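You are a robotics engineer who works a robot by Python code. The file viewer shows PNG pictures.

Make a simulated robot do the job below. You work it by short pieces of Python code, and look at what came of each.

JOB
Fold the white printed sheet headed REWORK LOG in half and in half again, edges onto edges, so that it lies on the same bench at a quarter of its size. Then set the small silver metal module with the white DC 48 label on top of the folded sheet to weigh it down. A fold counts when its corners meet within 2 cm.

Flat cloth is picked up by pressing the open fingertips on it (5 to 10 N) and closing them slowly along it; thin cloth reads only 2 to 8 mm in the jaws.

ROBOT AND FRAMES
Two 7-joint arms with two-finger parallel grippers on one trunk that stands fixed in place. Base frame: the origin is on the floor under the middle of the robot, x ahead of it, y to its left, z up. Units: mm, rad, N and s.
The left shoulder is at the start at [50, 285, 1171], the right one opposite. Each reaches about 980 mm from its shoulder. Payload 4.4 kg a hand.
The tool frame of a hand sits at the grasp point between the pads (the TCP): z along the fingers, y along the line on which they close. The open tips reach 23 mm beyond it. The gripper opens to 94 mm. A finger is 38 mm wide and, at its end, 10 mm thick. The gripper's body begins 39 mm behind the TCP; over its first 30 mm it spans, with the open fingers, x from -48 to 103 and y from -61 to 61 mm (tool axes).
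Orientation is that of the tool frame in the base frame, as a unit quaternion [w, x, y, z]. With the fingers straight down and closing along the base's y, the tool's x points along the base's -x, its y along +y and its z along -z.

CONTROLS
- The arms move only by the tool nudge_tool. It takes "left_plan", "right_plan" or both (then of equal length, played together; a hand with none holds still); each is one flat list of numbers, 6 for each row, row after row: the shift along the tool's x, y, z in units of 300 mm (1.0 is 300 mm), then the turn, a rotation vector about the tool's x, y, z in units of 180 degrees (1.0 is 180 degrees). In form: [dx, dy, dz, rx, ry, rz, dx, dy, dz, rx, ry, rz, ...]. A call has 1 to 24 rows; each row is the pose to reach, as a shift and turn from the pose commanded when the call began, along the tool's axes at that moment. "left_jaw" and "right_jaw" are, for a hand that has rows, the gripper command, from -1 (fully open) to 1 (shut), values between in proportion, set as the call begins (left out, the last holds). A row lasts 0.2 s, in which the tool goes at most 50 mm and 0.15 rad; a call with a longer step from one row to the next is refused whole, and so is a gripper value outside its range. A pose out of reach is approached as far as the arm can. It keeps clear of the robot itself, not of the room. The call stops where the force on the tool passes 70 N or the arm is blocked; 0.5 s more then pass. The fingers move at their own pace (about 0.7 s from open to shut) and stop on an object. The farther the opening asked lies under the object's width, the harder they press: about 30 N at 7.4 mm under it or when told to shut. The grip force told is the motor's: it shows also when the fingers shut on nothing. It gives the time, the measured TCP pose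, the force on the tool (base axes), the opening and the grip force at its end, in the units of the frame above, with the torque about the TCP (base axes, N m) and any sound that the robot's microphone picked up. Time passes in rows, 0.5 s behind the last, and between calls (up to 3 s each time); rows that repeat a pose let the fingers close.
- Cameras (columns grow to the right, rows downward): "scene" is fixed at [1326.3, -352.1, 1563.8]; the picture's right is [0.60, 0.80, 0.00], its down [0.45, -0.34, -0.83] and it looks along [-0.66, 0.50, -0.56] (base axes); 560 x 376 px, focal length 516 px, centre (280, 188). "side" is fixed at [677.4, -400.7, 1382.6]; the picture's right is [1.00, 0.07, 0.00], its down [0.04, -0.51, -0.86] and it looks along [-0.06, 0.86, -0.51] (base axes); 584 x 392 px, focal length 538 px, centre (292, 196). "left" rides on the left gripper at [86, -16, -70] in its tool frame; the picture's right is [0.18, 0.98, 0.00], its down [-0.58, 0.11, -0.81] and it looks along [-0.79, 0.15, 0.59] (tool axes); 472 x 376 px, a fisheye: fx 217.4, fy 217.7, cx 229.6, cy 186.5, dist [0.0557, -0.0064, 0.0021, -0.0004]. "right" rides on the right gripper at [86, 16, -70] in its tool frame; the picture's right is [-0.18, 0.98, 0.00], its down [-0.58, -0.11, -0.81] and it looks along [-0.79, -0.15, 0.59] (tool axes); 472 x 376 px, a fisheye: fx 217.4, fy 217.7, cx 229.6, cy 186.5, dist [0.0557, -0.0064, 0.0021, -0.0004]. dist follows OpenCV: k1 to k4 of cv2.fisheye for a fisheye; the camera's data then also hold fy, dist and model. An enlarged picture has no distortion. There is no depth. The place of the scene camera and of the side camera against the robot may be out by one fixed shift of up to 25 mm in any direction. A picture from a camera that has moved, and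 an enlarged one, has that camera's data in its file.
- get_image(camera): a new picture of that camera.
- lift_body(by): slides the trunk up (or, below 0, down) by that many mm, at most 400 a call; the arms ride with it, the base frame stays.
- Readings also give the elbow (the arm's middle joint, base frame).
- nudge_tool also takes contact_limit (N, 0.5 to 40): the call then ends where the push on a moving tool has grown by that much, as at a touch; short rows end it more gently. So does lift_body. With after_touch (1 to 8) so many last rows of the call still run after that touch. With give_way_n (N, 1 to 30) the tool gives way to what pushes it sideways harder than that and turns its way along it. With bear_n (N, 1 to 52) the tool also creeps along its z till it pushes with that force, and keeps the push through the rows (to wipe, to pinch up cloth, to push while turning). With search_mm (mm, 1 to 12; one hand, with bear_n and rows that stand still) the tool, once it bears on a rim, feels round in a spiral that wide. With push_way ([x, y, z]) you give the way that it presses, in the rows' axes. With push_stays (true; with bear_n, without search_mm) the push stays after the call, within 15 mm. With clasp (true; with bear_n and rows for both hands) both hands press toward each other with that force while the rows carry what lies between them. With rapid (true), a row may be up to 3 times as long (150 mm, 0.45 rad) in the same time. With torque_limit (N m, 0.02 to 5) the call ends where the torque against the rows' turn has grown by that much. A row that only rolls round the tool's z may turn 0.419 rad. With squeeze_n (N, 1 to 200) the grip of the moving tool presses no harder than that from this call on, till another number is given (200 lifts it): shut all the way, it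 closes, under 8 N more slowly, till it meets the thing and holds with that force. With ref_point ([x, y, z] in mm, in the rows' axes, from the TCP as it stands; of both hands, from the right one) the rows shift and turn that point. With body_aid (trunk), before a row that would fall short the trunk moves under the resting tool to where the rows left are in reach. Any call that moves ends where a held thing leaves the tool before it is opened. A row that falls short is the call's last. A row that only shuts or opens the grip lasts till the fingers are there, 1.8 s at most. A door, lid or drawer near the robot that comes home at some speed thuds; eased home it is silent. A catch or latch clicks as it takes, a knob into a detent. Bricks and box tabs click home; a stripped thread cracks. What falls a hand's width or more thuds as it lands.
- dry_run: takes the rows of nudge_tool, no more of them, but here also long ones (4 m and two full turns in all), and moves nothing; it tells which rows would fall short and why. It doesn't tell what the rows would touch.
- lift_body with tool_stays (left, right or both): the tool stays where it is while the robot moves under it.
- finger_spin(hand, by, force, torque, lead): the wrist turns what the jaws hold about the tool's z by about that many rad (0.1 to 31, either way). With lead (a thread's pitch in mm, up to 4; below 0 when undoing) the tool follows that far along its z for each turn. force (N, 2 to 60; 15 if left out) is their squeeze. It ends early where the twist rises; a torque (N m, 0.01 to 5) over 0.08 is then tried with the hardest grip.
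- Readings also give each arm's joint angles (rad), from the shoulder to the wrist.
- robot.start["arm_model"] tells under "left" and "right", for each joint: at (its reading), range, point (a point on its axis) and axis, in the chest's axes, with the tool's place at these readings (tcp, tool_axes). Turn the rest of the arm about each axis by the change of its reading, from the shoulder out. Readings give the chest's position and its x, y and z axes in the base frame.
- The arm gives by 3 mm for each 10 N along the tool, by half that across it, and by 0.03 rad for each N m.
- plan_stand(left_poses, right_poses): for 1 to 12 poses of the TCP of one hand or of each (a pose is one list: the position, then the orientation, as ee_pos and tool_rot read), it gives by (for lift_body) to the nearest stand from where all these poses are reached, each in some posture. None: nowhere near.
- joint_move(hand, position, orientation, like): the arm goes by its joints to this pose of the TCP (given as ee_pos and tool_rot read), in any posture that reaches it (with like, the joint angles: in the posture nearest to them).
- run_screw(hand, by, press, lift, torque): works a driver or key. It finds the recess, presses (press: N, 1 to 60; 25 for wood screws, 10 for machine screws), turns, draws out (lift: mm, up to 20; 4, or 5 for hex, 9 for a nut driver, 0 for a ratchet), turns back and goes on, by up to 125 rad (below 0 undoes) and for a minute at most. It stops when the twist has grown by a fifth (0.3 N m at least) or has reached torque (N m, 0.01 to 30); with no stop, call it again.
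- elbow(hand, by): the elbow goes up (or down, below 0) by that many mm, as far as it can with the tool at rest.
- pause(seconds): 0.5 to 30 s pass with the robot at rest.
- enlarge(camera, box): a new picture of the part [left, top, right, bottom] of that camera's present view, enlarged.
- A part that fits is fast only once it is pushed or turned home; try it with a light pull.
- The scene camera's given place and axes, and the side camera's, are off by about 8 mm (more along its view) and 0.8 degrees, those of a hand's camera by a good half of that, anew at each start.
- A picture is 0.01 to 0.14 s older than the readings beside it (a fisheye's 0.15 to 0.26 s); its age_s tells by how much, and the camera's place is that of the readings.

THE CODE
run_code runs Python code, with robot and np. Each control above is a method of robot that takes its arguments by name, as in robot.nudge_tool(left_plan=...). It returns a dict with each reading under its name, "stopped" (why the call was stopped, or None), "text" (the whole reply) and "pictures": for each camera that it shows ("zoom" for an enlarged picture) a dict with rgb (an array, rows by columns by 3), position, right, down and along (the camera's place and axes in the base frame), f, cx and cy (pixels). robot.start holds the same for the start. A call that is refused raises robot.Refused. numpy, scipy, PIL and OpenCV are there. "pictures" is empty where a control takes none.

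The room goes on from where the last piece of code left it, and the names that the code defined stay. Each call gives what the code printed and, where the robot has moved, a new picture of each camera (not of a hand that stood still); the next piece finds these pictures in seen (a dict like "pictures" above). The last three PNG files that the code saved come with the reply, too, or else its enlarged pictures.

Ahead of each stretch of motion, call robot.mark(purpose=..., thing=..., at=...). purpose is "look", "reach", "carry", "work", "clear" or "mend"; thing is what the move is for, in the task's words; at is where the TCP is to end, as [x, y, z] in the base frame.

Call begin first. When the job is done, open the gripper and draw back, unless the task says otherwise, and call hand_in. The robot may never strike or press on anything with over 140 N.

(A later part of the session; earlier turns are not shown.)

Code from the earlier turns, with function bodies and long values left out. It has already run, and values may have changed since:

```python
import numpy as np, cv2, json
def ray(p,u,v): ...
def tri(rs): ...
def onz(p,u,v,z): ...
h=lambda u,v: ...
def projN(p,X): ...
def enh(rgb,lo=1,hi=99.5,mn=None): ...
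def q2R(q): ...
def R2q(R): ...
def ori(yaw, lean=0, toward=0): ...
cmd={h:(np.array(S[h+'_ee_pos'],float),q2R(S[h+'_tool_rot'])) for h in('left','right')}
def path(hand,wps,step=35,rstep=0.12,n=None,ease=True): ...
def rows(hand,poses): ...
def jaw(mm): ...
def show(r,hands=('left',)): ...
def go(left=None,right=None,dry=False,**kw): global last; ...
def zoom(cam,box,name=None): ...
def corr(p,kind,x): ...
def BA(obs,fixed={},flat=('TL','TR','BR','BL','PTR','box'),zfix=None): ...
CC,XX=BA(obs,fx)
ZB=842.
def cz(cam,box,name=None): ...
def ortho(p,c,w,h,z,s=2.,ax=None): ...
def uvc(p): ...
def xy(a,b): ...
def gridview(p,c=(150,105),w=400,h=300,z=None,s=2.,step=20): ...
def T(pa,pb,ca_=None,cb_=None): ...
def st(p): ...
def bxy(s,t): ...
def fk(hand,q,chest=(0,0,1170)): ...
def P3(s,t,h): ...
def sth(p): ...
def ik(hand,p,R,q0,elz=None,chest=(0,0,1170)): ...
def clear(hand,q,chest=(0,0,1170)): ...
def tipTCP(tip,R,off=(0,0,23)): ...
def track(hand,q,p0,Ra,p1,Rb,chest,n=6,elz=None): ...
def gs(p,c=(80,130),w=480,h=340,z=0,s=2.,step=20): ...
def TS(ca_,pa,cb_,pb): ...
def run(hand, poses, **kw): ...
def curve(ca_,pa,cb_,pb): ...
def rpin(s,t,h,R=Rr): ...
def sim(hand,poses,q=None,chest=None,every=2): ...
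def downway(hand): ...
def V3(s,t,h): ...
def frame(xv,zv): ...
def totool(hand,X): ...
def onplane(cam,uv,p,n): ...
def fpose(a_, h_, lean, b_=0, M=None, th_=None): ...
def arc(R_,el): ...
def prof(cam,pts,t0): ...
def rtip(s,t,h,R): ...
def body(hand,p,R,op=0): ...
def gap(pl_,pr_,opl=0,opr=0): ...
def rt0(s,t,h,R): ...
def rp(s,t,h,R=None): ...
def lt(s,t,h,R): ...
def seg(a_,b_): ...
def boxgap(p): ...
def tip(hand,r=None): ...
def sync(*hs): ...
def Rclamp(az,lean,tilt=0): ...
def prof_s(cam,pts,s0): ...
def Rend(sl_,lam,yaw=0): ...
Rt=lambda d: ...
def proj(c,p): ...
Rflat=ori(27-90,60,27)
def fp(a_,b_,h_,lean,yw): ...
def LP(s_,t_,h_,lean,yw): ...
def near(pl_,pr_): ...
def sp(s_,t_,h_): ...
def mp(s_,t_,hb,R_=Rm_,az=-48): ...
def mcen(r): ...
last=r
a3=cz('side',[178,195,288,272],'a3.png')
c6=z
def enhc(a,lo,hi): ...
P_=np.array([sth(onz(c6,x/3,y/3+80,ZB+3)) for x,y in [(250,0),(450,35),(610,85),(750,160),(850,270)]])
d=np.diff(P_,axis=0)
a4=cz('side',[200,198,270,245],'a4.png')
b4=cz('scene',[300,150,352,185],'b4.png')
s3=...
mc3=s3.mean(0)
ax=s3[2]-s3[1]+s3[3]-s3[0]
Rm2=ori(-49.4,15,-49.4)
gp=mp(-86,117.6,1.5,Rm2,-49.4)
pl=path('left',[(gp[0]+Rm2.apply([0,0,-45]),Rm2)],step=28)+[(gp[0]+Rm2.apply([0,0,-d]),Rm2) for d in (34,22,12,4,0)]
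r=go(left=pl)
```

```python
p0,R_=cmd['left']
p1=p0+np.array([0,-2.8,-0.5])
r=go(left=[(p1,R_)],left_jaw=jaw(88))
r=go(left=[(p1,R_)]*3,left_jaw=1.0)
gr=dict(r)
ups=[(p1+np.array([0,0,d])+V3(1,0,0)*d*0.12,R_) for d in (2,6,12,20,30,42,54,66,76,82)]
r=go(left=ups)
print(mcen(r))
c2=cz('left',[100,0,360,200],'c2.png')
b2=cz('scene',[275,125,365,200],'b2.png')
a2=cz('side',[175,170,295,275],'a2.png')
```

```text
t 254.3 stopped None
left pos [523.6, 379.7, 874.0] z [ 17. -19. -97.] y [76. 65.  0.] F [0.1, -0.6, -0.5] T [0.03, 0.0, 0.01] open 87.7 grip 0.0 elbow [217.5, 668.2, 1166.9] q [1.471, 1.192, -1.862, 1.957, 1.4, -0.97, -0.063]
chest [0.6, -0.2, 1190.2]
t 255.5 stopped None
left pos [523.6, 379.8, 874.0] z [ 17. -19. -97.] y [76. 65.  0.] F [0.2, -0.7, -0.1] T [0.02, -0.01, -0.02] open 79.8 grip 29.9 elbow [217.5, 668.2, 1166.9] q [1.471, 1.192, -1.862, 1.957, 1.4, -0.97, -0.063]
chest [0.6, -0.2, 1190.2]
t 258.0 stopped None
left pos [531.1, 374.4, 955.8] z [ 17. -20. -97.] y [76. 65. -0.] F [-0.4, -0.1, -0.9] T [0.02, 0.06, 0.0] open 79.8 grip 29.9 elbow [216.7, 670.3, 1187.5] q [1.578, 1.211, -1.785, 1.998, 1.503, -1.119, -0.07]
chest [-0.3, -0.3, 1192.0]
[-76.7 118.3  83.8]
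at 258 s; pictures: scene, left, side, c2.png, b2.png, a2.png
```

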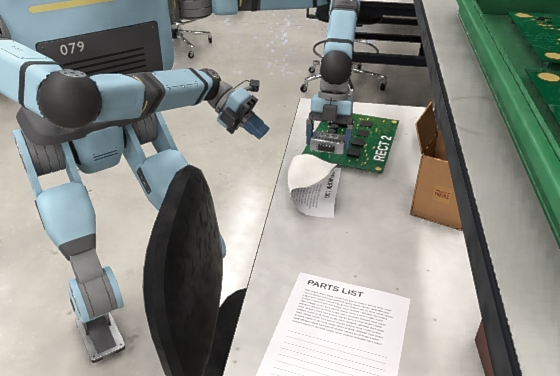

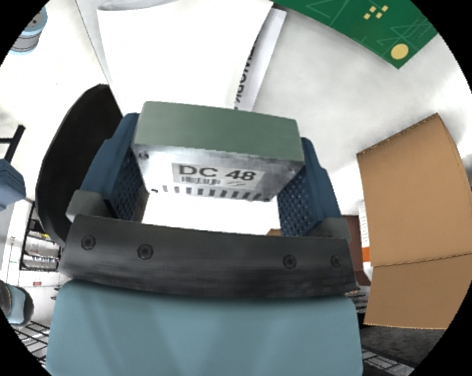

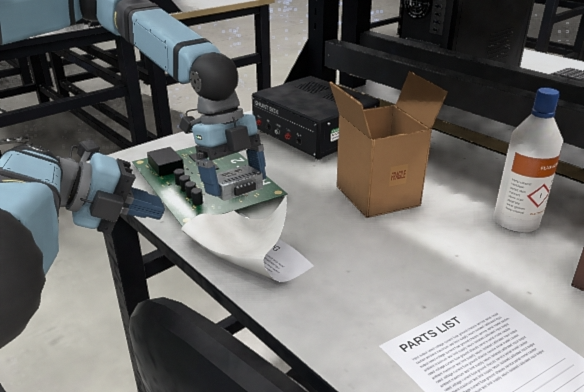

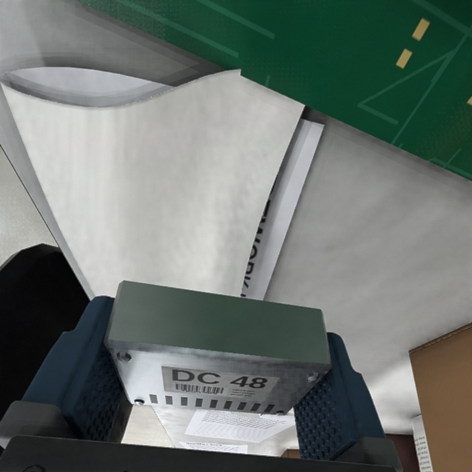

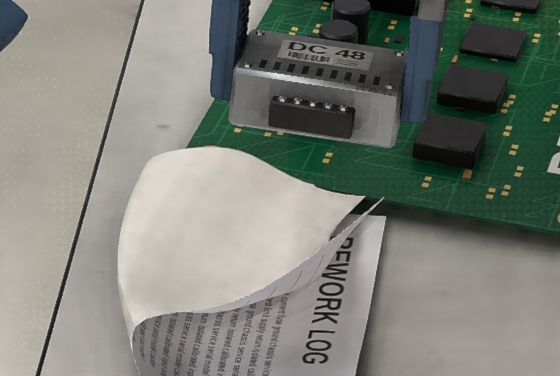

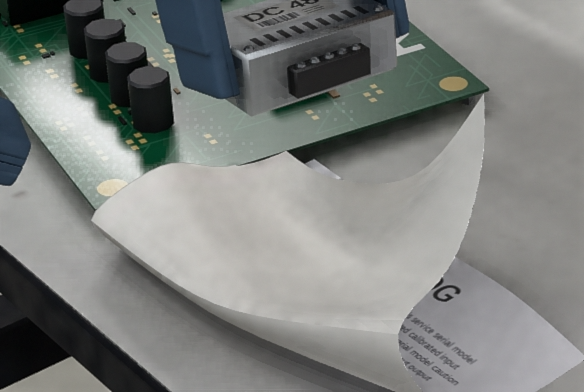

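```python
print(r['text'][-300:])
a2=cz('side',[170,175,330,295],'a2.png')
b2=cz('scene',[265,140,375,225],'b2.png')
d2=cz('right',[90,0,310,170],'d2.png')
```

```text
5, -1.887, 1.792, -2.74, 1.426, 0.255]
right_elbow: [452.9, -172.8, 1168.0]
left joints allow a turn about the tool's z of: [2.793, -2.967]
trunk travel left (down, up): [-270.0, 294.0]
chest position: [-0.3, -0.3, 1192.0]
chest axes: [[1.0, 0.0, -0.0002], [0.0, 1.0, -0.0001], [0.0002, 0.0001, 1.0]]
at 258 s; pictures: a2.png, b2.png, d2.png
```

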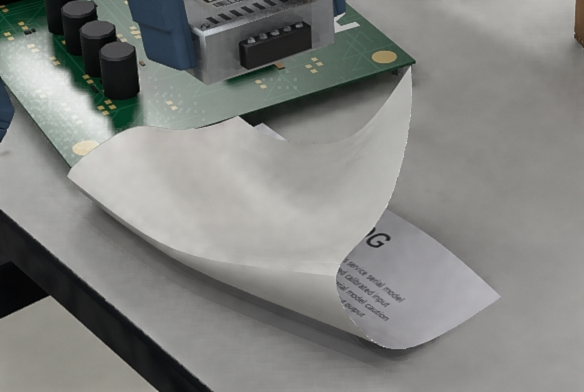

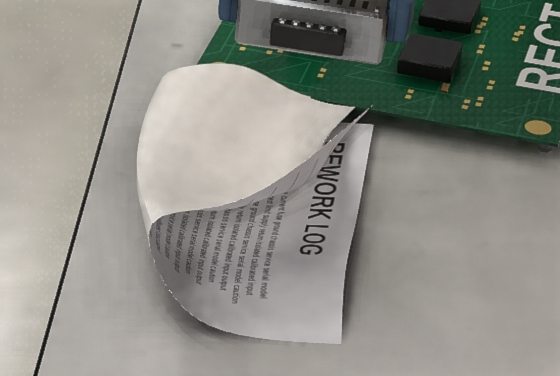

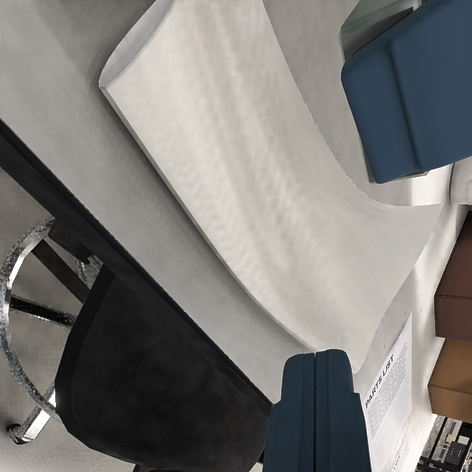

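```python
print('+s edge');o=curve(b2,[(342,343),(300,342),(260,340),(225,333),(200,322),(178,300),(163,278),(153,255),(149,235),(152,219),(170,212),(200,209),(235,202),(265,187),(295,168),(325,146),(350,124),(372,105)],a2,[(500,296),(475,316),(450,333),(425,345),(400,349),(378,344),(360,332),(345,313),(338,295),(336,275),(343,259),(355,246),(372,229),(385,210),(396,185),(404,155),(410,120),(412,66)])
o=np.array(o);print(np.cumsum(np.linalg.norm(np.diff(o,axis=0),axis=1)).round())
print('A',TS(b2,(373,124),a2,(262,122)),sth(onz(c2,324,124,ZB+1)))
print('B',TS(b2,(355,108),a2,(238,116)),TS(c2,(306,105),a2,(238,116)))
print('spend',TS(a2,(68,175),d2,(99,87)),TS(a2,(68,175),c2,(3,80)))
print('spine');curve(a2,[(100,203),(150,236),(200,261),(250,281),(300,293)],d2,[(99,87),(140,150),(185,215),(240,285),(290,335),(320,355)])
print('top back');curve(a2,[(265,130),(300,143),(330,144),(355,134),(385,105)],d2,[(262,0),(280,60),(310,120),(340,165),(375,198),(405,206),(440,204)])
```

```text
+s edge
(342, 343) [ 86.5 149.4  -1.5] 0.1
(300, 342) [ 91.1 128.2  -0.1] 0.0
(260, 340) [ 91.4 107.8  -1.2] 0.0
(225, 333) [96.5 90.2  5.3] 0.2
(200, 322) [99.9 77.5 13.1] 0.0
(178, 300) [89.6 64.9 17.8] 0.0
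(163, 278) [87.3 56.6 29.1] 0.1
(153, 255) [85.5 51.1 41.8] 0.2
(149, 235) [85.  48.6 53.1] 0.1
(152, 219) [83.5 49.8 62. ] 0.2
(170, 212) [79.  58.3 64.2] 0.1
(200, 209) [73.7 72.8 64.3] 0.1
(235, 202) [66.9 89.7 65.8] 0.0
(265, 187) [ 60.4 103.9  72.2] 0.1
(295, 168) [ 50.4 117.8  78.6] 0.1
(325, 146) [ 38.4 131.6  85.3] 0.2
(350, 124) [ 26.5 143.   92.2] 0.2
(372, 105) [ 15.4 153.1  97.8] 0.3
[ 22.  42.  62.  77.  94. 108. 122. 134. 143. 153. 168. 186. 203. 222.
 241. 259. 275.]
A (array([-119.4,  152.8,    2.2]), 0.5) [-115.2  155.     1. ]
B (array([-126.8,  141.5,    7.5]), 0.6) (array([-124.3,  141.7,   10.1]), 1.7)
spend (array([-126. ,   29. ,   17.6]), 0.6) (array([-120.3,   28.6,   20.9]), 1.9)
spine
(100, 203) [-72.   17.9  33.4] 0.0
(150, 236) [-36.9  24.6  28.7] 0.0
(200, 261) [-2.6 31.2 29.2] 0.0
(250, 281) [28.  39.2 30.4] 0.0
(300, 293) [54.4 48.6 32.8] 1.0
top back
(265, 130) [-55.1 110.4  46.3] 0.0
(300, 143) [-46.2 126.3  35.6] 0.0
(330, 144) [-27.2 132.   41.8] 0.0
(355, 134) [ -9.3 134.9  55.4] 0.0
(385, 105) [  4.6 144.1  75.7] 0.1
at 258 s; pictures: none, as the robot has not moved
```

```python
Rm3=ori(-49.4,11,-49.4)
def mp3(s_,t_,hb): return mp(s_,t_,hb,Rm3,-49.4)
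w=[mp(-50,120,122,Rm2,-49.4),mp3(70,140,128),mp3(180,165,85),mp3(200,170,30),mp3(200,170,8)]
pll=path('left',w,step=28)
plr=path('right',[(rp(-54,0,95,Rflat),Rflat),(rp(-55,39,66,Rflat),Rflat)],n=8)
plr=[cmd['right']]*(len(pll)-len(plr))+plr
print(len(pll),[gap(a,b,80,0) for a,b in zip(pll,plr)],[boxgap(a) for a in pll])
go(left=pll,right=plr,dry=True)
sim('right',plr[-8:]+[(rp(-45,39,20,Rflat),Rflat),(rp(-36,39,0,Rflat),Rflat)],every=3)
print('PARTS LIST',[sth(onz(a4_:=corr(seen['side'],'side',CC['side']),*p,ZB)) for p in [(379,346),(489,291)]])
```

```text
15 [79, 85, 90, 100, 113, 128, 145, 160, 161, 162, 164, 163, 162, 156, 151] [140, 130, 121, 110, 101, 94, 88, 87, 91, 98, 103, 107, 109, 107, 105]
every row is in reach
0 0.0 [1.53, -0.23, -1.89, 1.77, -2.74, 1.41, 0.25] [ 252. -322.  326.] [138, 100, 96, 222]
3 0.0 [1.51, -0.27, -1.9, 1.65, -2.75, 1.33, 0.22] [ 239. -315.  318.] [127, 85, 107, 228]
6 0.0 [1.47, -0.31, -1.93, 1.53, -2.77, 1.26, 0.21] [ 222. -309.  303.] [113, 67, 113, 234]
9 0.0 [1.38, -0.31, -2.03, 1.43, -2.86, 1.18, 0.27] [ 219. -314.  265.] [96, 26, 70, 198]
PARTS LIST [array([274.9,  95. ,   0. ]), array([311.6, 307. ,   0. ])]
at 258 s; pictures: scene, side
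```

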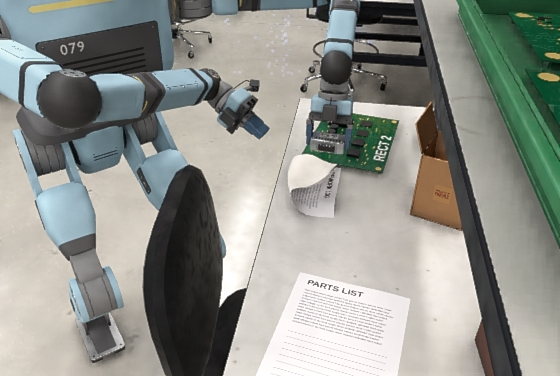

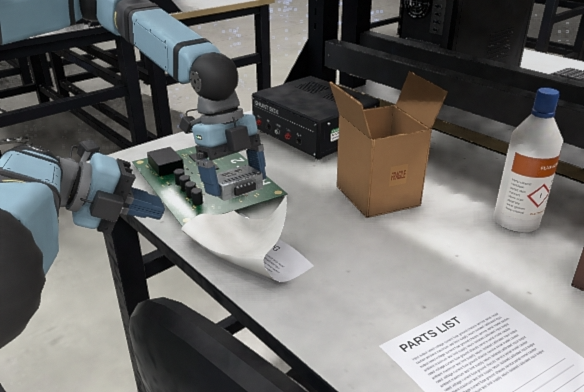

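```python
robot.mark(purpose='mend',thing='set the DC 48 module aside to redo the second fold',at=[float(x) for x in mp3(200,170,0)[0]])
r=go(left=pll,right=plr)
print(mcen(r))
r=go(left=[mp3(200,170,h_) for h_ in (5,2,0,-2,-4,-6)],contact_limit=4)
print(mcen(r),tip('right'))
pk2=dict(r)
a2=cz('side',[170,175,330,295],'a2.png')
b2=cz('scene',[265,140,375,270],'b2.png')
d2=cz('right',[90,0,350,220],'d2.png')
```

```text
t 261.9 stopped None
left pos [766.7, 218.4, 880.7] z [ 12. -15. -98.] y [76. 65. -0.] F [-0.1, 0.7, -0.6] T [0.0, 0.0, 0.04] open 79.7 grip 29.5 elbow [430.5, 463.9, 1145.2] q [1.447, 0.482, -1.756, 1.129, 1.62, -1.117, -0.218]
right pos [477.7, 294.0, 928.8] z [ 77.  39. -50.] y [44. 23. 87.] F [0.0, 0.0, -0.1] T [-0.01, 0.03, -0.02] open 0.0 grip 0.0 elbow [441.9, -139.0, 1140.9] q [1.454, -0.312, -1.934, 1.508, -2.78, 1.255, 0.208]
chest [1.2, -0.9, 1194.4]
[200.2 174.6   8.7]
t 263.3 stopped stopped in row 5 (left hand): the force on the tool changed by as much as was asked; the commanded pose now lies on the row's line, as far along as the tool got
left pos [764.2, 218.6, 872.1] z [ 12. -14. -98.] y [76. 65. -0.] F [-0.5, 0.2, 0.4] T [0.06, -0.03, -0.01] open 79.7 grip 29.7 elbow [429.8, 460.9, 1142.2] q [1.435, 0.48, -1.756, 1.124, 1.611, -1.108, -0.218]
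chest [1.4, -0.9, 1194.4]
[198.3 173.    0.1] [-53.3  42.8  75.1]
at 263 s; pictures: scene, right, left, side, a2.png, b2.png, d2.png
```

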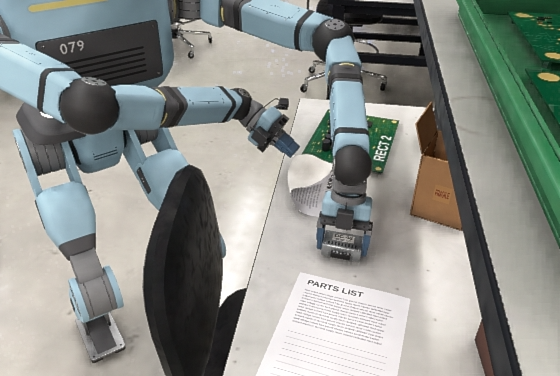

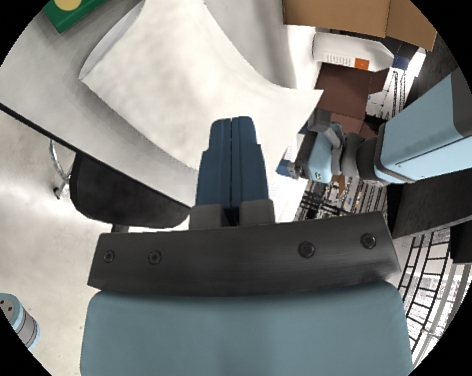

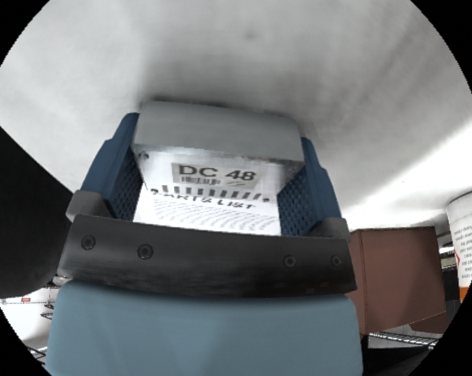

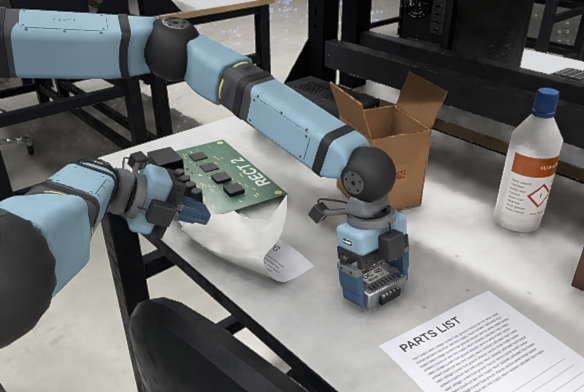

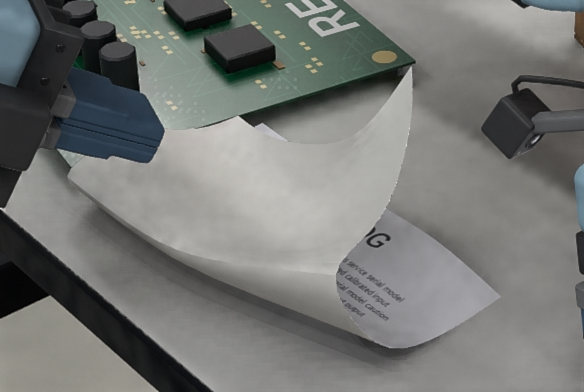

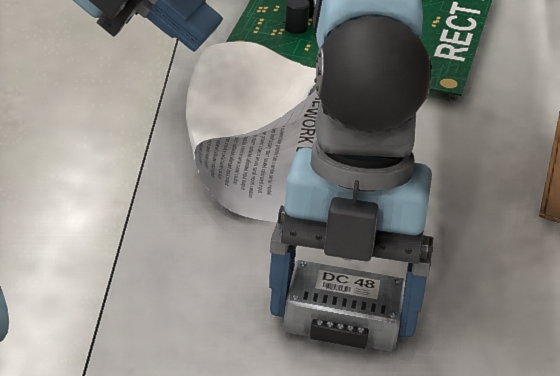

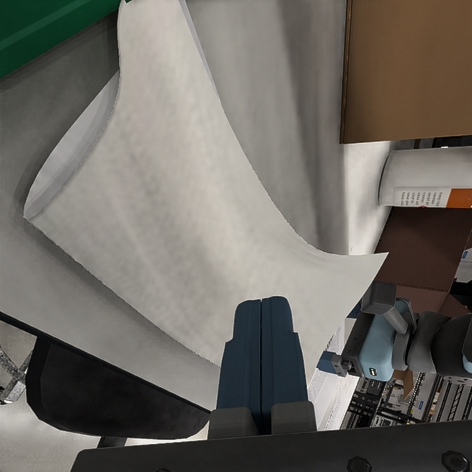

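```python
p0,R_=cmd['left']
Rw=Rend(15,32)
pll=[(p0,R_)]*2+path('left',[(p0+np.array([0,0,1.])+R_.apply([0,0,-48]),R_),(lt(178,140,100,ori(-90,5,135)),ori(-90,5,135)),(lt(150,95,110,Rw),Rw)],step=28,rstep=0.13)
plr=path('right',[(rp(-54,39,40,Rflat),Rflat),(rp(-46,39,16,Rflat),Rflat),(rp(-36,39,3,Rflat),Rflat)],n=9)
plr=[cmd['right']]*(len(pll)-len(plr))+plr
print(len(pll),[gap(a,b,94,0) for a,b in zip(pll,plr)],[boxgap(a) for a in pll])
go(left=pll,right=plr,dry=True)
go(right=[(rp(-36,39,-6,Rflat),Rflat)],dry=True)
```

```text
19 [151, 151, 151, 152, 157, 167, 178, 180, 175, 172, 170, 169, 169, 170, 163, 156, 151, 147, 145] [101, 101, 100, 100, 106, 108, 102, 100, 102, 107, 110, 110, 110, 114, 119, 125, 133, 142, 147]
every row is in reach
every row is in reach
at 263 s; pictures: scene, side
```

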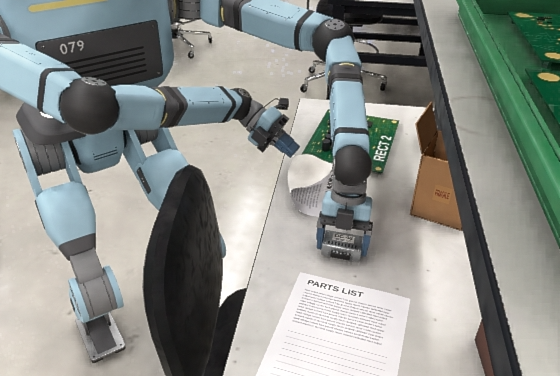

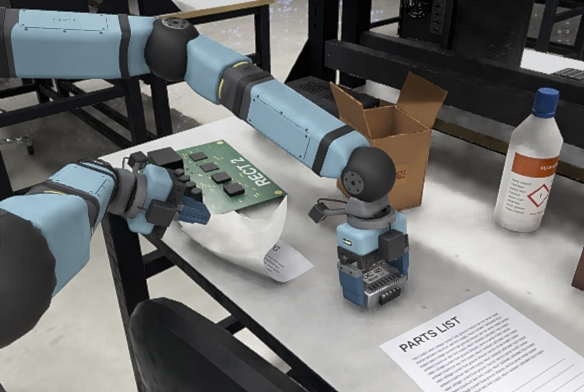

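```python
robot.mark(purpose='mend',thing='pin the spine of the REWORK LOG sheet again',at=[float(x) for x in rp(-36,39,0,Rflat)])
r=go(left=pll,right=plr,left_jaw=-1.0)
print(tip('left'),tip('right'), clear('right',np.array(r['right_joint angles']),r['chest position']))
a2=cz('side',[170,175,350,305],'a2.png')
b2=cz('scene',[260,140,380,235],'b2.png')
d2=cz('right',[90,0,400,250],'d2.png')
c2=cz('left',[60,0,340,260])
```

```text
t 268.2 stopped None
left pos [690.1, 191.3, 972.5] z [-54.  22. -82.] y [ 50. -69. -52.] F [-0.2, 0.1, 0.0] T [-0.04, -0.01, -0.03] open 94.0 grip 0.1 elbow [458.1, 386.4, 1183.0] q [1.555, 0.286, -1.812, 0.974, 1.874, -1.951, -1.737]
right pos [491.3, 280.4, 866.2] z [ 77.  39. -50.] y [44. 23. 87.] F [-0.2, 0.7, 0.2] T [0.0, -0.02, -0.01] open 0.0 grip 0.1 elbow [434.6, -139.3, 1111.9] q [1.374, -0.304, -2.032, 1.438, -2.869, 1.185, 0.272]
chest [-1.2, -1.0, 1196.0]
[150.9  96.3 111.7] [-34.2  42.8  12.7] {'upper': 99, 'fore': 28, 'hand': 68, 'cam': 196}
at 268 s; pictures: scene, right, left, side, a2.png, b2.png, d2.png
```

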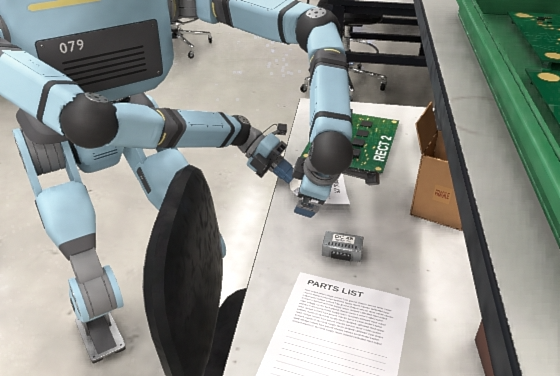

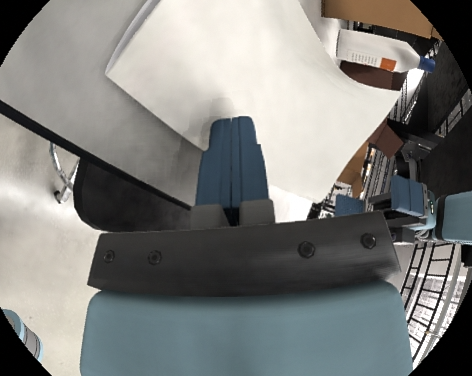

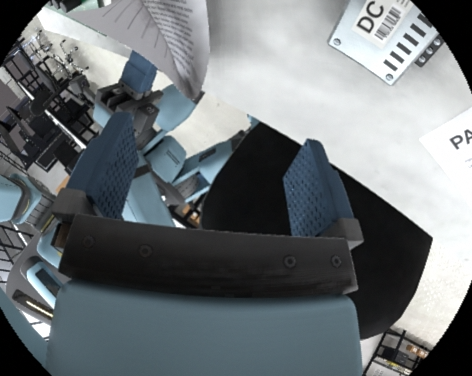

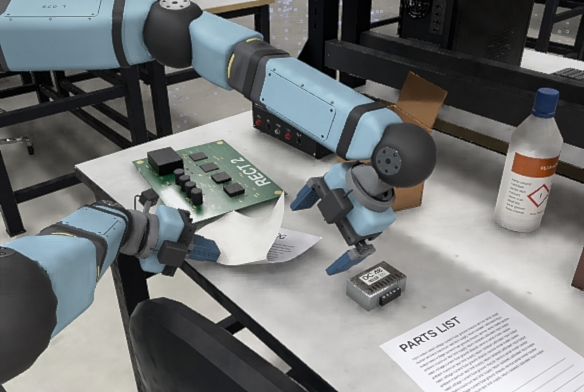

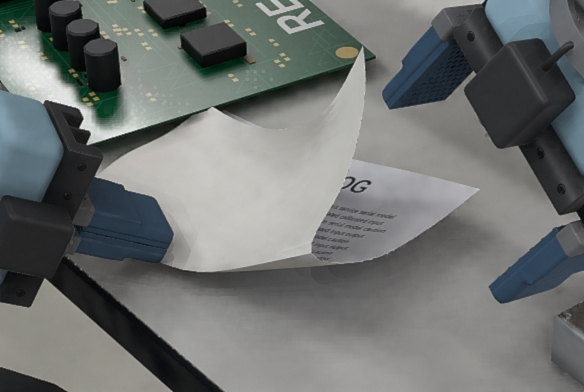

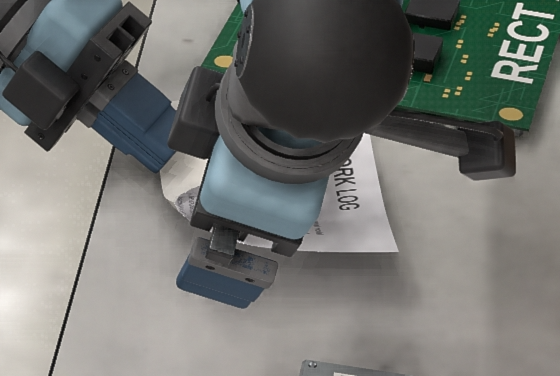

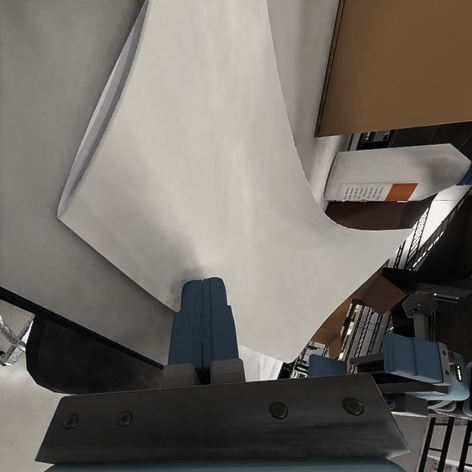

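```python
c2=cz('left',[50,0,250,130],'c2.png')
a3=cz('side',[240,180,330,275],'a3.png')
d3=cz('right',[90,0,250,150],'d3.png')
print('D',TS(a2,(478,188),b2,(398,251)));print('C',TS(a2,(362,46),d2,(411,230)))
print('spine end +s',TS(a2,(311,255),d2,(291,363)))
print('far spine end',sth(onz(d2,57,216,ZB+3)),sth(onz(d2,170,305,ZB+3)))
```

```text
D (array([ 70.9, 181.6,  31.3]), 0.6)
C (array([  6.6, 153.7, 102.9]), 2.3)
spine end +s (array([81.8, 56.3, 56.7]), 1.0)
far spine end [-117.    22.1    3. ] [-63.1  27.9   3. ]
at 268 s; pictures: c2.png, a3.png, d3.png
```

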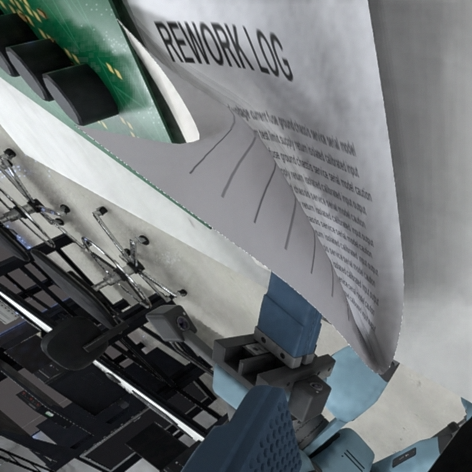

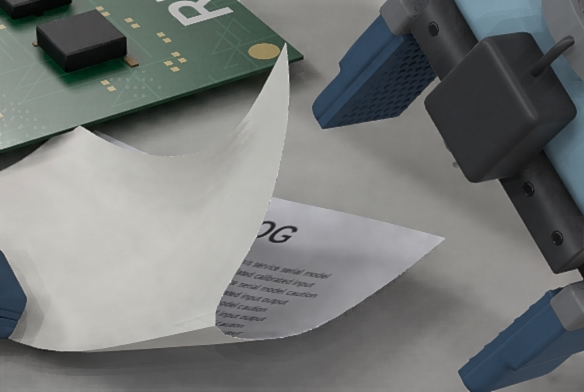

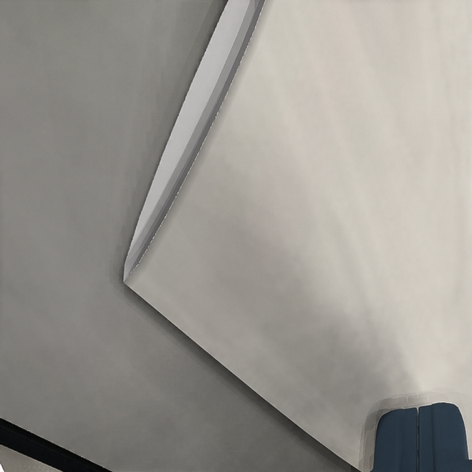

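```python
print('top');ot=np.array(curve(a3,[(216,325),(218,300),(230,277),(246,253),(262,222),(273,190),(281,150),(286,100),(287,43)],c2,[(385,375),(350,335),(300,293),(250,255),(210,225),(160,183),(110,146),(80,127)]))
print('bot');ob=np.array(curve(a3,[(218,328),(235,337),(262,340),(300,335),(330,323),(370,295),(410,265)],c2,[(388,373),(398,340),(405,300),(402,250),(394,180),(384,100),(370,0)]))
print('bot scene');curve(b2,[(398,251),(360,251),(320,250),(302,249)],a3,[(330,323),(370,295),(410,265),(445,238)])
print('top back');curve(a3,[(265,85),(240,118),(215,143),(185,155),(150,153),(115,143)],d2,[(411,230),(380,231),(345,226),(320,205),(300,165),(283,100),(270,30)])
```

```text
top
(216, 325) [82.3 55.9 57.7] 0.1
(218, 300) [72.4 64.8 58.9] 0.1
(230, 277) [68.2 74.1 62.3] 0.1
(246, 253) [66.  83.7 67.5] 0.1
(262, 222) [61.5 95.3 74.1] 0.1
(273, 190) [ 55.1 106.1  80.3] 0.0
(281, 150) [ 44.7 119.   87.8] 0.1
(286, 100) [ 28.9 135.1  96.3] 0.0
(287, 43) [  9.7 152.  106.8] 0.3
bot
(218, 328) [85.5 55.1 57.1] 1.2
(235, 337) [86.3 61.4 51.5] 0.1
(262, 340) [87.4 73.  45. ] 0.1
(300, 335) [88.  90.9 38.4] 0.0
(330, 323) [ 73.1 118.6  21.5] 0.0
(370, 295) [ 83.2 130.4  34.8] 0.0
(410, 265) [106.5 129.4  62.2] 0.0
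bot scene
(398, 251) [ 70.4 181.5  30.3] 0.0
(360, 251) [ 74.7 160.3  30.8] 0.0
(320, 250) [ 80.3 137.9  32.9] 0.0
(302, 249) [ 83.3 127.9  34.6] 0.0
top back
(265, 85) [  2.6 146.   87. ] 0.2
(240, 118) [ -5.4 139.   70.3] 0.1
(215, 143) [-16.8 134.5  54.7] 0.0
(185, 155) [-76.9 163.5   7.1] 0.0
(150, 153) [-80.2 146.7  13.8] 0.0
(115, 143) [-46.8 105.5  52.6] 0.1
at 268 s; pictures: none, as the robot has not moved
```

```python
def Rz_(lam,yw=19,sl=-4): return Rend(sl,lam,yw)
Em=np.array([66.,120,60])
def at(E,R_,depth,dx=0,dn=0):
    # fingertip centre 'depth' past the edge point E; dn along the upward closing direction
    y=R_.apply([0,1,0]);n=y if y[2]>0 else -y
    return (P3(*E)+R_.apply([dx,0,depth])+n*dn-R_.apply([0,0,23]),R_)
prr=(rp(-37,46,0,Rflat),Rflat)
for lam in (44,48,52):
    R_=Rz_(lam);print(lam,[np.round([R_.apply(v)@V3(1,0,0),R_.apply(v)@V3(0,1,0),R_.apply(v)[2]],2) for v in np.eye(3)])
    ps=[at(Em,R_,-35),at(Em,R_,8),at(Em,R_,24,5,7),at(Em,R_,24,32,8)]
    pl=path('left',ps,step=25)
    go(left=pl,dry=True)
    print([round(float((body('left',*p,94)[:,2]-ZB).min())) for p in ps],[gap(p,prr,94,0) for p in ps],[boxgap(p) for p in ps])
R_=Rz_(48);p=at(Em,R_,0)
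print('top',[R_.inv().apply(P3(*q)-P3(*Em)).round().tolist() for q in ot])
print('bot',[R_.inv().apply(P3(*q)-P3(*Em)).round().tolist() for q in [(86,61,52),(87,73,45),(88,91,38),(83,128,35),(80,138,33),(75,160,31),(71,182,31)]])
```

```text
44 [array([-0.3,  0.9,  0.1]), array([ 0.7,  0.3, -0.7]), array([-0.7, -0.2, -0.7])]
every row is in reach
[44, 13, 6, 9] [107, 78, 70, 90] [86, 86, 82, 56]
48 [array([-0.3,  0.9,  0.1]), array([ 0.6,  0.3, -0.7]), array([-0.7, -0.2, -0.7])]
every row is in reach
[39, 10, 5, 8] [111, 80, 71, 91] [88, 88, 82, 56]
52 [array([-0.3,  0.9,  0.1]), array([ 0.6,  0.2, -0.8]), array([-0.8, -0.2, -0.6])]
every row is in reach
[35, 8, 4, 7] [116, 82, 72, 93] [90, 88, 83, 56]
top [[-66.0, -5.0, 2.0], [-54.0, -10.0, 7.0], [-44.0, -13.0, 6.0], [-34.0, -15.0, 2.0], [-21.0, -20.0, -1.0], [-8.0, -25.0, -3.0], [8.0, -34.0, -3.0], [29.0, -46.0, -1.0], [52.0, -61.0, 3.0]]
bot [[-63.0, 3.0, 3.0], [-52.0, 12.0, 4.0], [-36.0, 22.0, 5.0], [0.0, 31.0, 3.0], [11.0, 33.0, 4.0], [33.0, 38.0, 5.0], [55.0, 41.0, 4.0]]
at 268 s; pictures: scene, side
```

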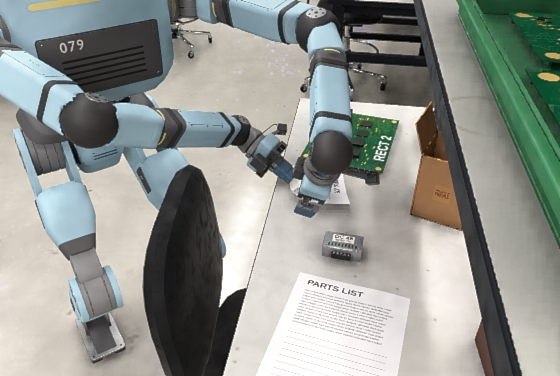

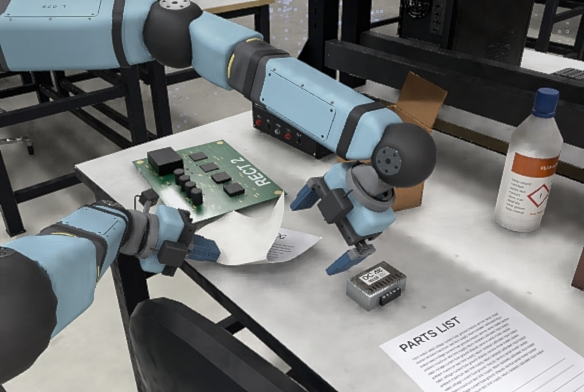

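```python
Rg=Rz_(50)
pll=path('left',[at(Em,Rg,-30,0,3)],step=20,rstep=0.1)
plr=path('right',[(rp(-38,46,3,Rflat),Rflat)],n=4);plr+=[plr[-1]]*(len(pll)-4)
robot.mark(purpose='reach',thing='both layers at the free end of the REWORK LOG sheet',at=[float(x) for x in at(Em,Rg,24,30,8)[0]])
r=go(left=pll,right=plr)
r=go(right=[cmd['right']]*3,bear_n=24,push_way=downway('right'),push_stays=True)
print(tip('left'),tip('right'), clear('right',np.array(r['right_joint angles']),r['chest position']))
a2=cz('side',[170,175,330,295],'a2.png')
d2=cz('right',[90,0,420,260],'d2.png')
c2=cz('left',[60,0,340,260],'c2.png')
```

```text
t 270.1 stopped None
left pos [669.0, 253.7, 936.1] z [-67.  38. -64.] y [ 60. -23. -76.] F [-0.1, 0.0, -0.8] T [-0.01, 0.0, 0.0] open 94.0 grip 0.1 elbow [458.9, 381.7, 1194.0] q [1.593, 0.272, -2.115, 0.941, 1.993, -2.028, -1.401]
right pos [496.3, 285.8, 866.5] z [ 77.  39. -50.] y [44. 23. 87.] F [-0.8, 0.5, -0.2] T [0.0, 0.03, 0.03] open 0.0 grip 0.1 elbow [435.2, -137.9, 1109.0] q [1.37, -0.316, -2.028, 1.41, -2.864, 1.171, 0.264]
chest [-1.0, -0.6, 1196.0]
t 270.8 stopped None
right pos [495.2, 286.4, 860.2] z [ 78.  39. -48.] y [43. 22. 88.] F [0.3, -1.7, 23.2] T [0.17, -0.34, 0.01] open 0.0 grip 0.0 elbow [431.2, -135.7, 1102.3] q [1.358, -0.321, -2.04, 1.398, -2.889, 1.168, 0.281]
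chest [-1.2, -1.4, 1197.3]
[ 87.3 124.4  82.5] [-35.5  49.9   7.1] {'upper': 96, 'fore': 25, 'hand': 71, 'cam': 201}
at 271 s; pictures: scene, right, left, side, a2.png, d2.png, c2.png
```

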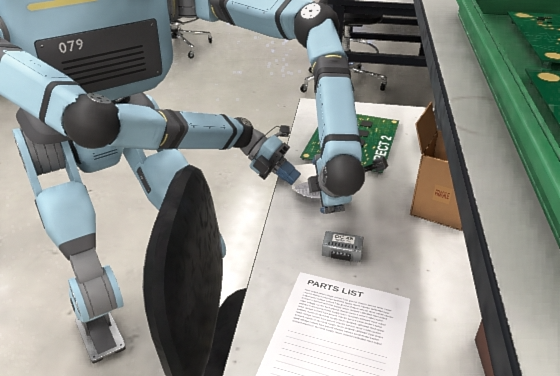

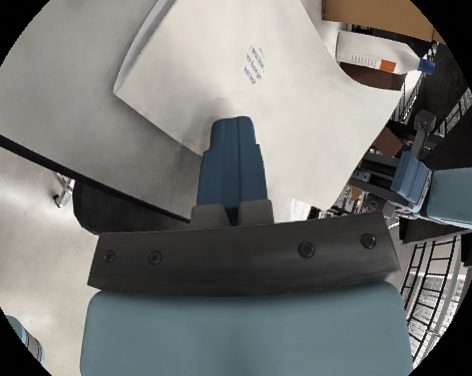

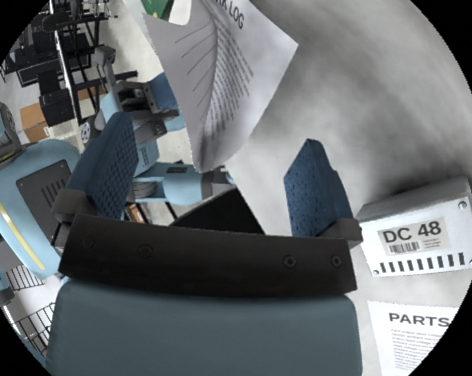

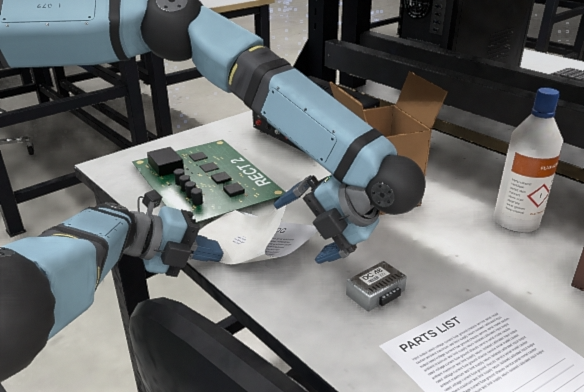

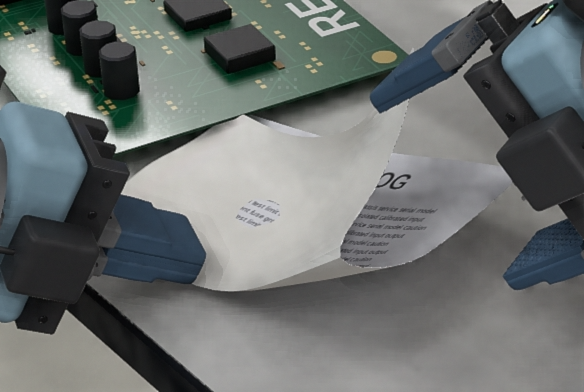

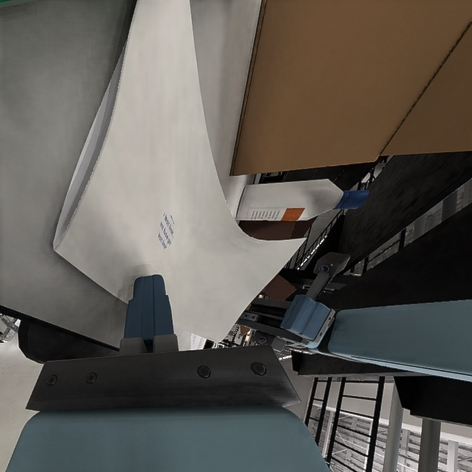

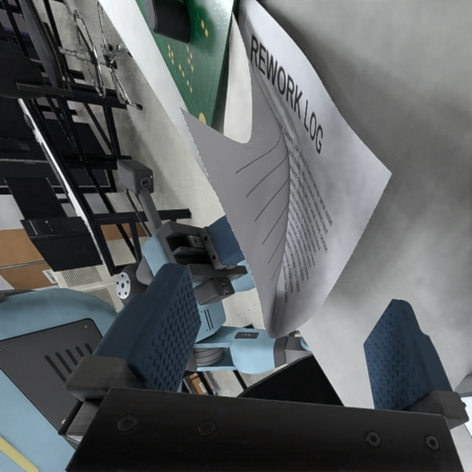

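```python
a3=cz('side',[245,180,335,270],'a3.png')
c3=cz('left',[120,0,320,190],'c3.png')
print(Rg.apply([0,0,1]),(q2R(last['left_tool_rot'])*Rg.inv()).as_rotvec(degrees=True),np.array(last['left_ee_pos'])-cmd['left'][0])
```

```text
[-0.7  0.4 -0.6] [ 0.  -0.2  0.1] [-0.1 -1.4  1. ]
at 271 s; pictures: a3.png, c3.png
```

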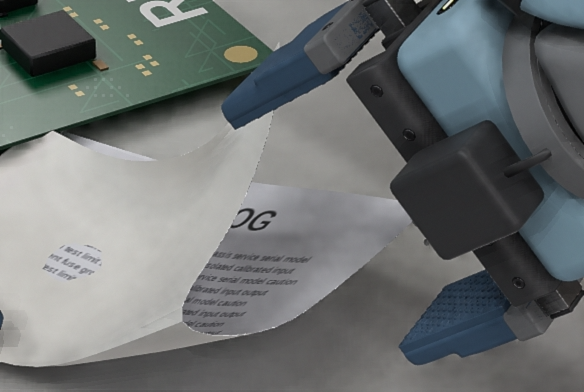

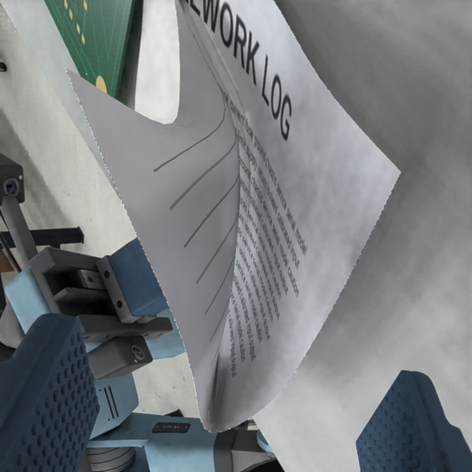

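```python
ot=np.array(curve(a3,[(183,310),(190,290),(205,268),(222,240),(240,208),(255,175),(266,140),(272,112),(278,43)],c3,[(213,432),(200,420),(192,370),(178,325),(158,275),(130,215),(100,150),(66,68)]))
ob=np.array(curve(a3,[(184,325),(200,334),(235,334),(275,325),(310,303),(345,272),(380,238),(410,212)],c3,[(213,432),(245,418),(280,392),(305,350),(335,295),(370,230),(401,172)]))
f_=lambda o:[Rg.inv().apply(P3(*q)-P3(*Em)).round().tolist() for q in o]
print('top',f_(ot));print('bot',f_(ob))
```

```text
(183, 310) [75.5 58.8 66.3] 0.1
(190, 290) [71.7 65.  69.9] 0.0
(205, 268) [68.1 74.7 72.5] 0.1
(222, 240) [62.  87.4 75.3] 0.1
(240, 208) [ 55.5 101.1  79.6] 0.0
(255, 175) [ 48.4 114.1  84.5] 0.0
(266, 140) [ 39.7 126.8  89.9] 0.1
(272, 112) [ 31.9 136.4  94.4] 0.0
(278, 43) [  8.  159.9 104.3] 0.1
(184, 325) [79.4 56.1 63.2] 0.3
(200, 334) [80.9 61.7 57.6] 0.2
(235, 334) [83.9 74.6 53. ] 0.0
(275, 325) [85.2 91.6 49.2] 0.1
(310, 303) [ 86.7 106.9  52.1] 0.0
(345, 272) [ 86.6 123.6  57.6] 0.0
(380, 238) [ 88.3 139.   66.2] 0.0
(410, 212) [ 86.4 155.5  69.1] 0.0
top [[-60.0, -15.0, 2.0], [-53.0, -18.0, 1.0], [-43.0, -20.0, -0.0], [-28.0, -23.0, -0.0], [-13.0, -26.0, -1.0], [2.0, -31.0, -1.0], [17.0, -37.0, -1.0], [29.0, -42.0, -0.0], [60.0, -58.0, 6.0]]
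bot [[-64.0, -11.0, 1.0], [-60.0, -5.0, 3.0], [-49.0, 4.0, 1.0], [-34.0, 12.0, -1.0], [-20.0, 15.0, -7.0], [-3.0, 15.0, -14.0], [11.0, 13.0, -24.0], [27.0, 14.0, -28.0]]
at 271 s; pictures: none, as the robot has not moved
```

```python
pll=path('left',[at(Em,Rg,-8,9,8),at(Em,Rg,24,12,9)],step=13)
r=go(left=pll)
print(r['right_force'])
pll=path('left',[at(Em,Rg,24,28,8)],n=3)+[at(Em,Rg,24,28,8)]
r=go(left=pll,left_jaw=jaw(40))
print(tip('left'),r['right_force'])
a2=cz('side',[170,165,330,285],'a2.png')
d2=cz('right',[90,0,420,260],'d2.png')
c2=cz('left',[100,0,340,250],'c2.png')
```

```text
t 273.2 stopped None
left pos [633.9, 288.2, 908.9] z [-67.  37. -64.] y [ 60. -23. -76.] F [0.0, 0.2, -0.1] T [0.01, -0.01, 0.0] open 94.0 grip 0.1 elbow [449.8, 425.2, 1198.0] q [1.614, 0.37, -2.18, 1.107, 2.009, -1.937, -1.361]
chest [-0.8, -1.2, 1192.4]
[2.1, -1.2, 23.9]
t 274.3 stopped None
left pos [644.1, 299.6, 908.8] z [-67.  38. -64.] y [ 60. -23. -77.] F [-0.5, -0.6, -0.2] T [0.02, -0.03, 0.03] open 37.8 grip 0.1 elbow [447.2, 420.2, 1199.4] q [1.611, 0.365, -2.199, 1.058, 2.004, -1.944, -1.41]
chest [-0.8, -0.9, 1194.3]
[ 37.  140.6  52.2] [1.7, -0.5, 23.3]
at 274 s; pictures: scene, left, side, a2.png, d2.png, c2.png
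```

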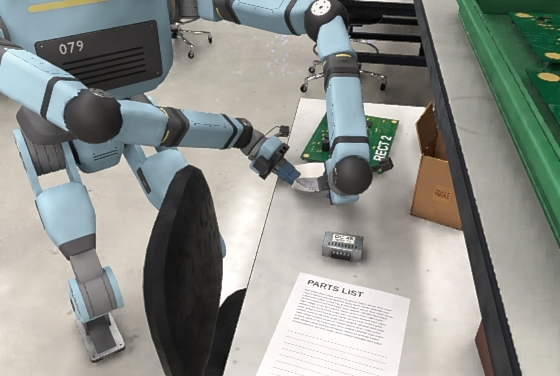

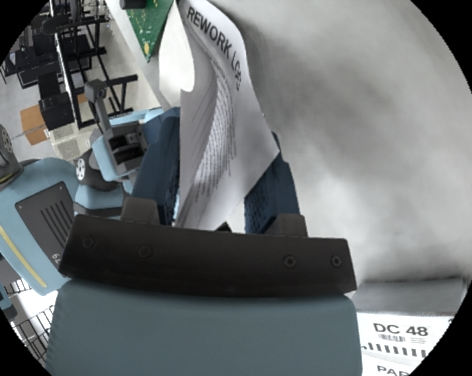

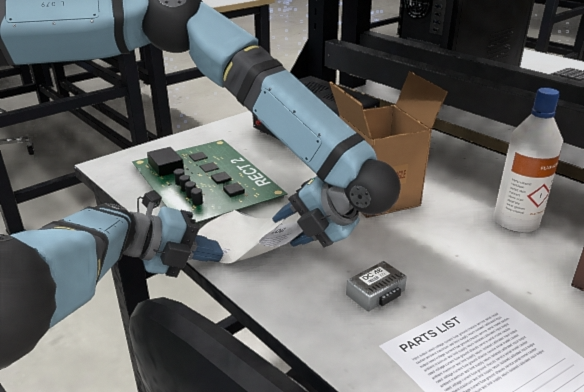

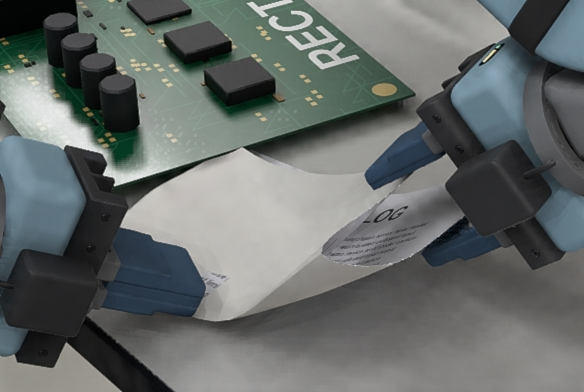

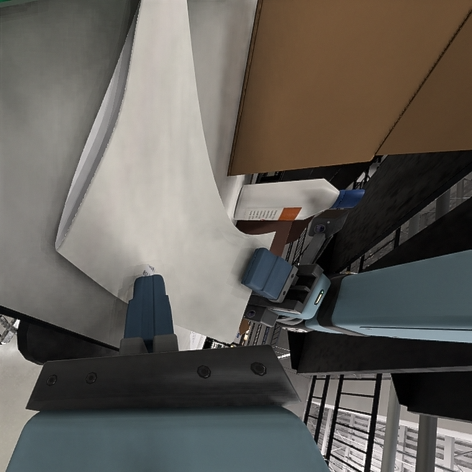

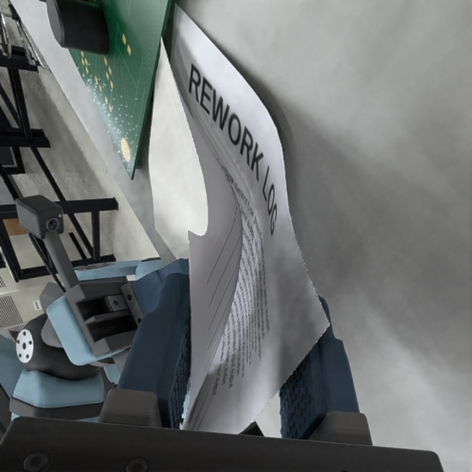

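```python
d3=cz('right',[250,120,330,240],'d3.png')
a3=cz('side',[250,200,320,255],'a3.png')
pL=np.array(last['left_ee_pos']);RL=q2R(last['left_tool_rot'])
T_=lambda q:RL.inv().apply(P3(*q)-pL).round(1)
q,e=TS(c2,(188,230),d2,(277,232));print('C',q,e,T_(q))
q,e=TS(a2,(321,252),d2,(233,345));print('spine end',q,e,T_(q))
def rayT(c,px,xs):
    o,d=ray(c,*px);o=RL.inv().apply(o-pL);d=RL.inv().apply(d)
    return [(o+d*(x-o[0])/d[0]).round(1).tolist() for x in xs]
print('D',rayT(c2,(331,324),(30,35,40,45)));print('C',rayT(c2,(188,230),(30,35,40)))
```

```text
C [ 20.5 179.6  82.6] 1.4 [ 44.2 -22.9   7.7]
spine end [64.5 56.5 78.8] 0.5 [-86.4 -26.2   3.3]
D [[30.0, 20.0, -5.7], [35.0, 17.1, -11.3], [40.0, 14.3, -16.9], [45.0, 11.5, -22.4]]
C [[30.0, -26.0, 29.8], [35.0, -24.7, 21.1], [40.0, -23.5, 12.4]]
at 274 s; pictures: d3.png, a3.png
```

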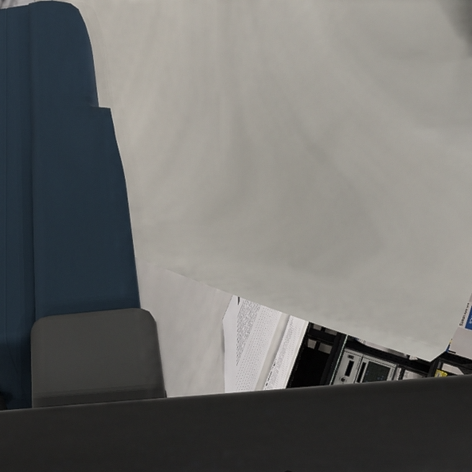

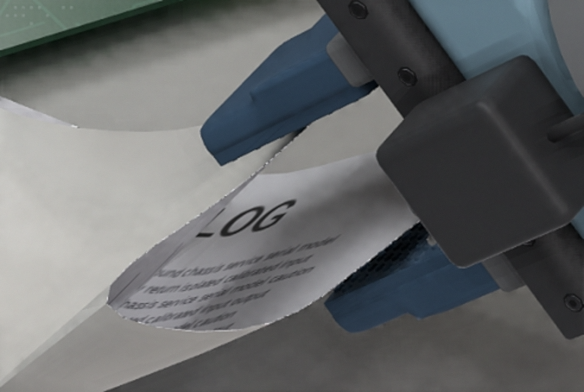

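```python
Rg2=Rend(0,44,17);E2=np.array([36.,152,78])
pll=path('left',[at(E2,Rg2,25)],n=4)+[at(E2,Rg2,25)]
print(boxgap(pll[-1]))
r=go(left=pll,left_jaw=jaw(13))
print(tip('left'),r['right_force'])
a2=cz('side',[170,155,330,275],'a2.png')
d2=cz('right',[90,0,420,260],'d2.png')
c2=cz('left',[100,0,340,250],'c2.png')
```

```text
45
t 276.3 stopped None
left pos [635.5, 316.9, 919.3] z [-61.  33. -72.] y [ 64. -34. -69.] F [0.1, 0.0, 0.3] T [0.0, 0.05, 0.0] open 11.8 grip 0.7 elbow [430.6, 457.8, 1213.3] q [1.649, 0.463, -2.161, 1.178, 1.967, -1.854, -1.45]
chest [-0.8, -0.8, 1194.3]
[ 20.6 147.   60.6] [1.1, -1.6, 24.0]
at 276 s; pictures: scene, left, side, a2.png, d2.png, c2.png
```

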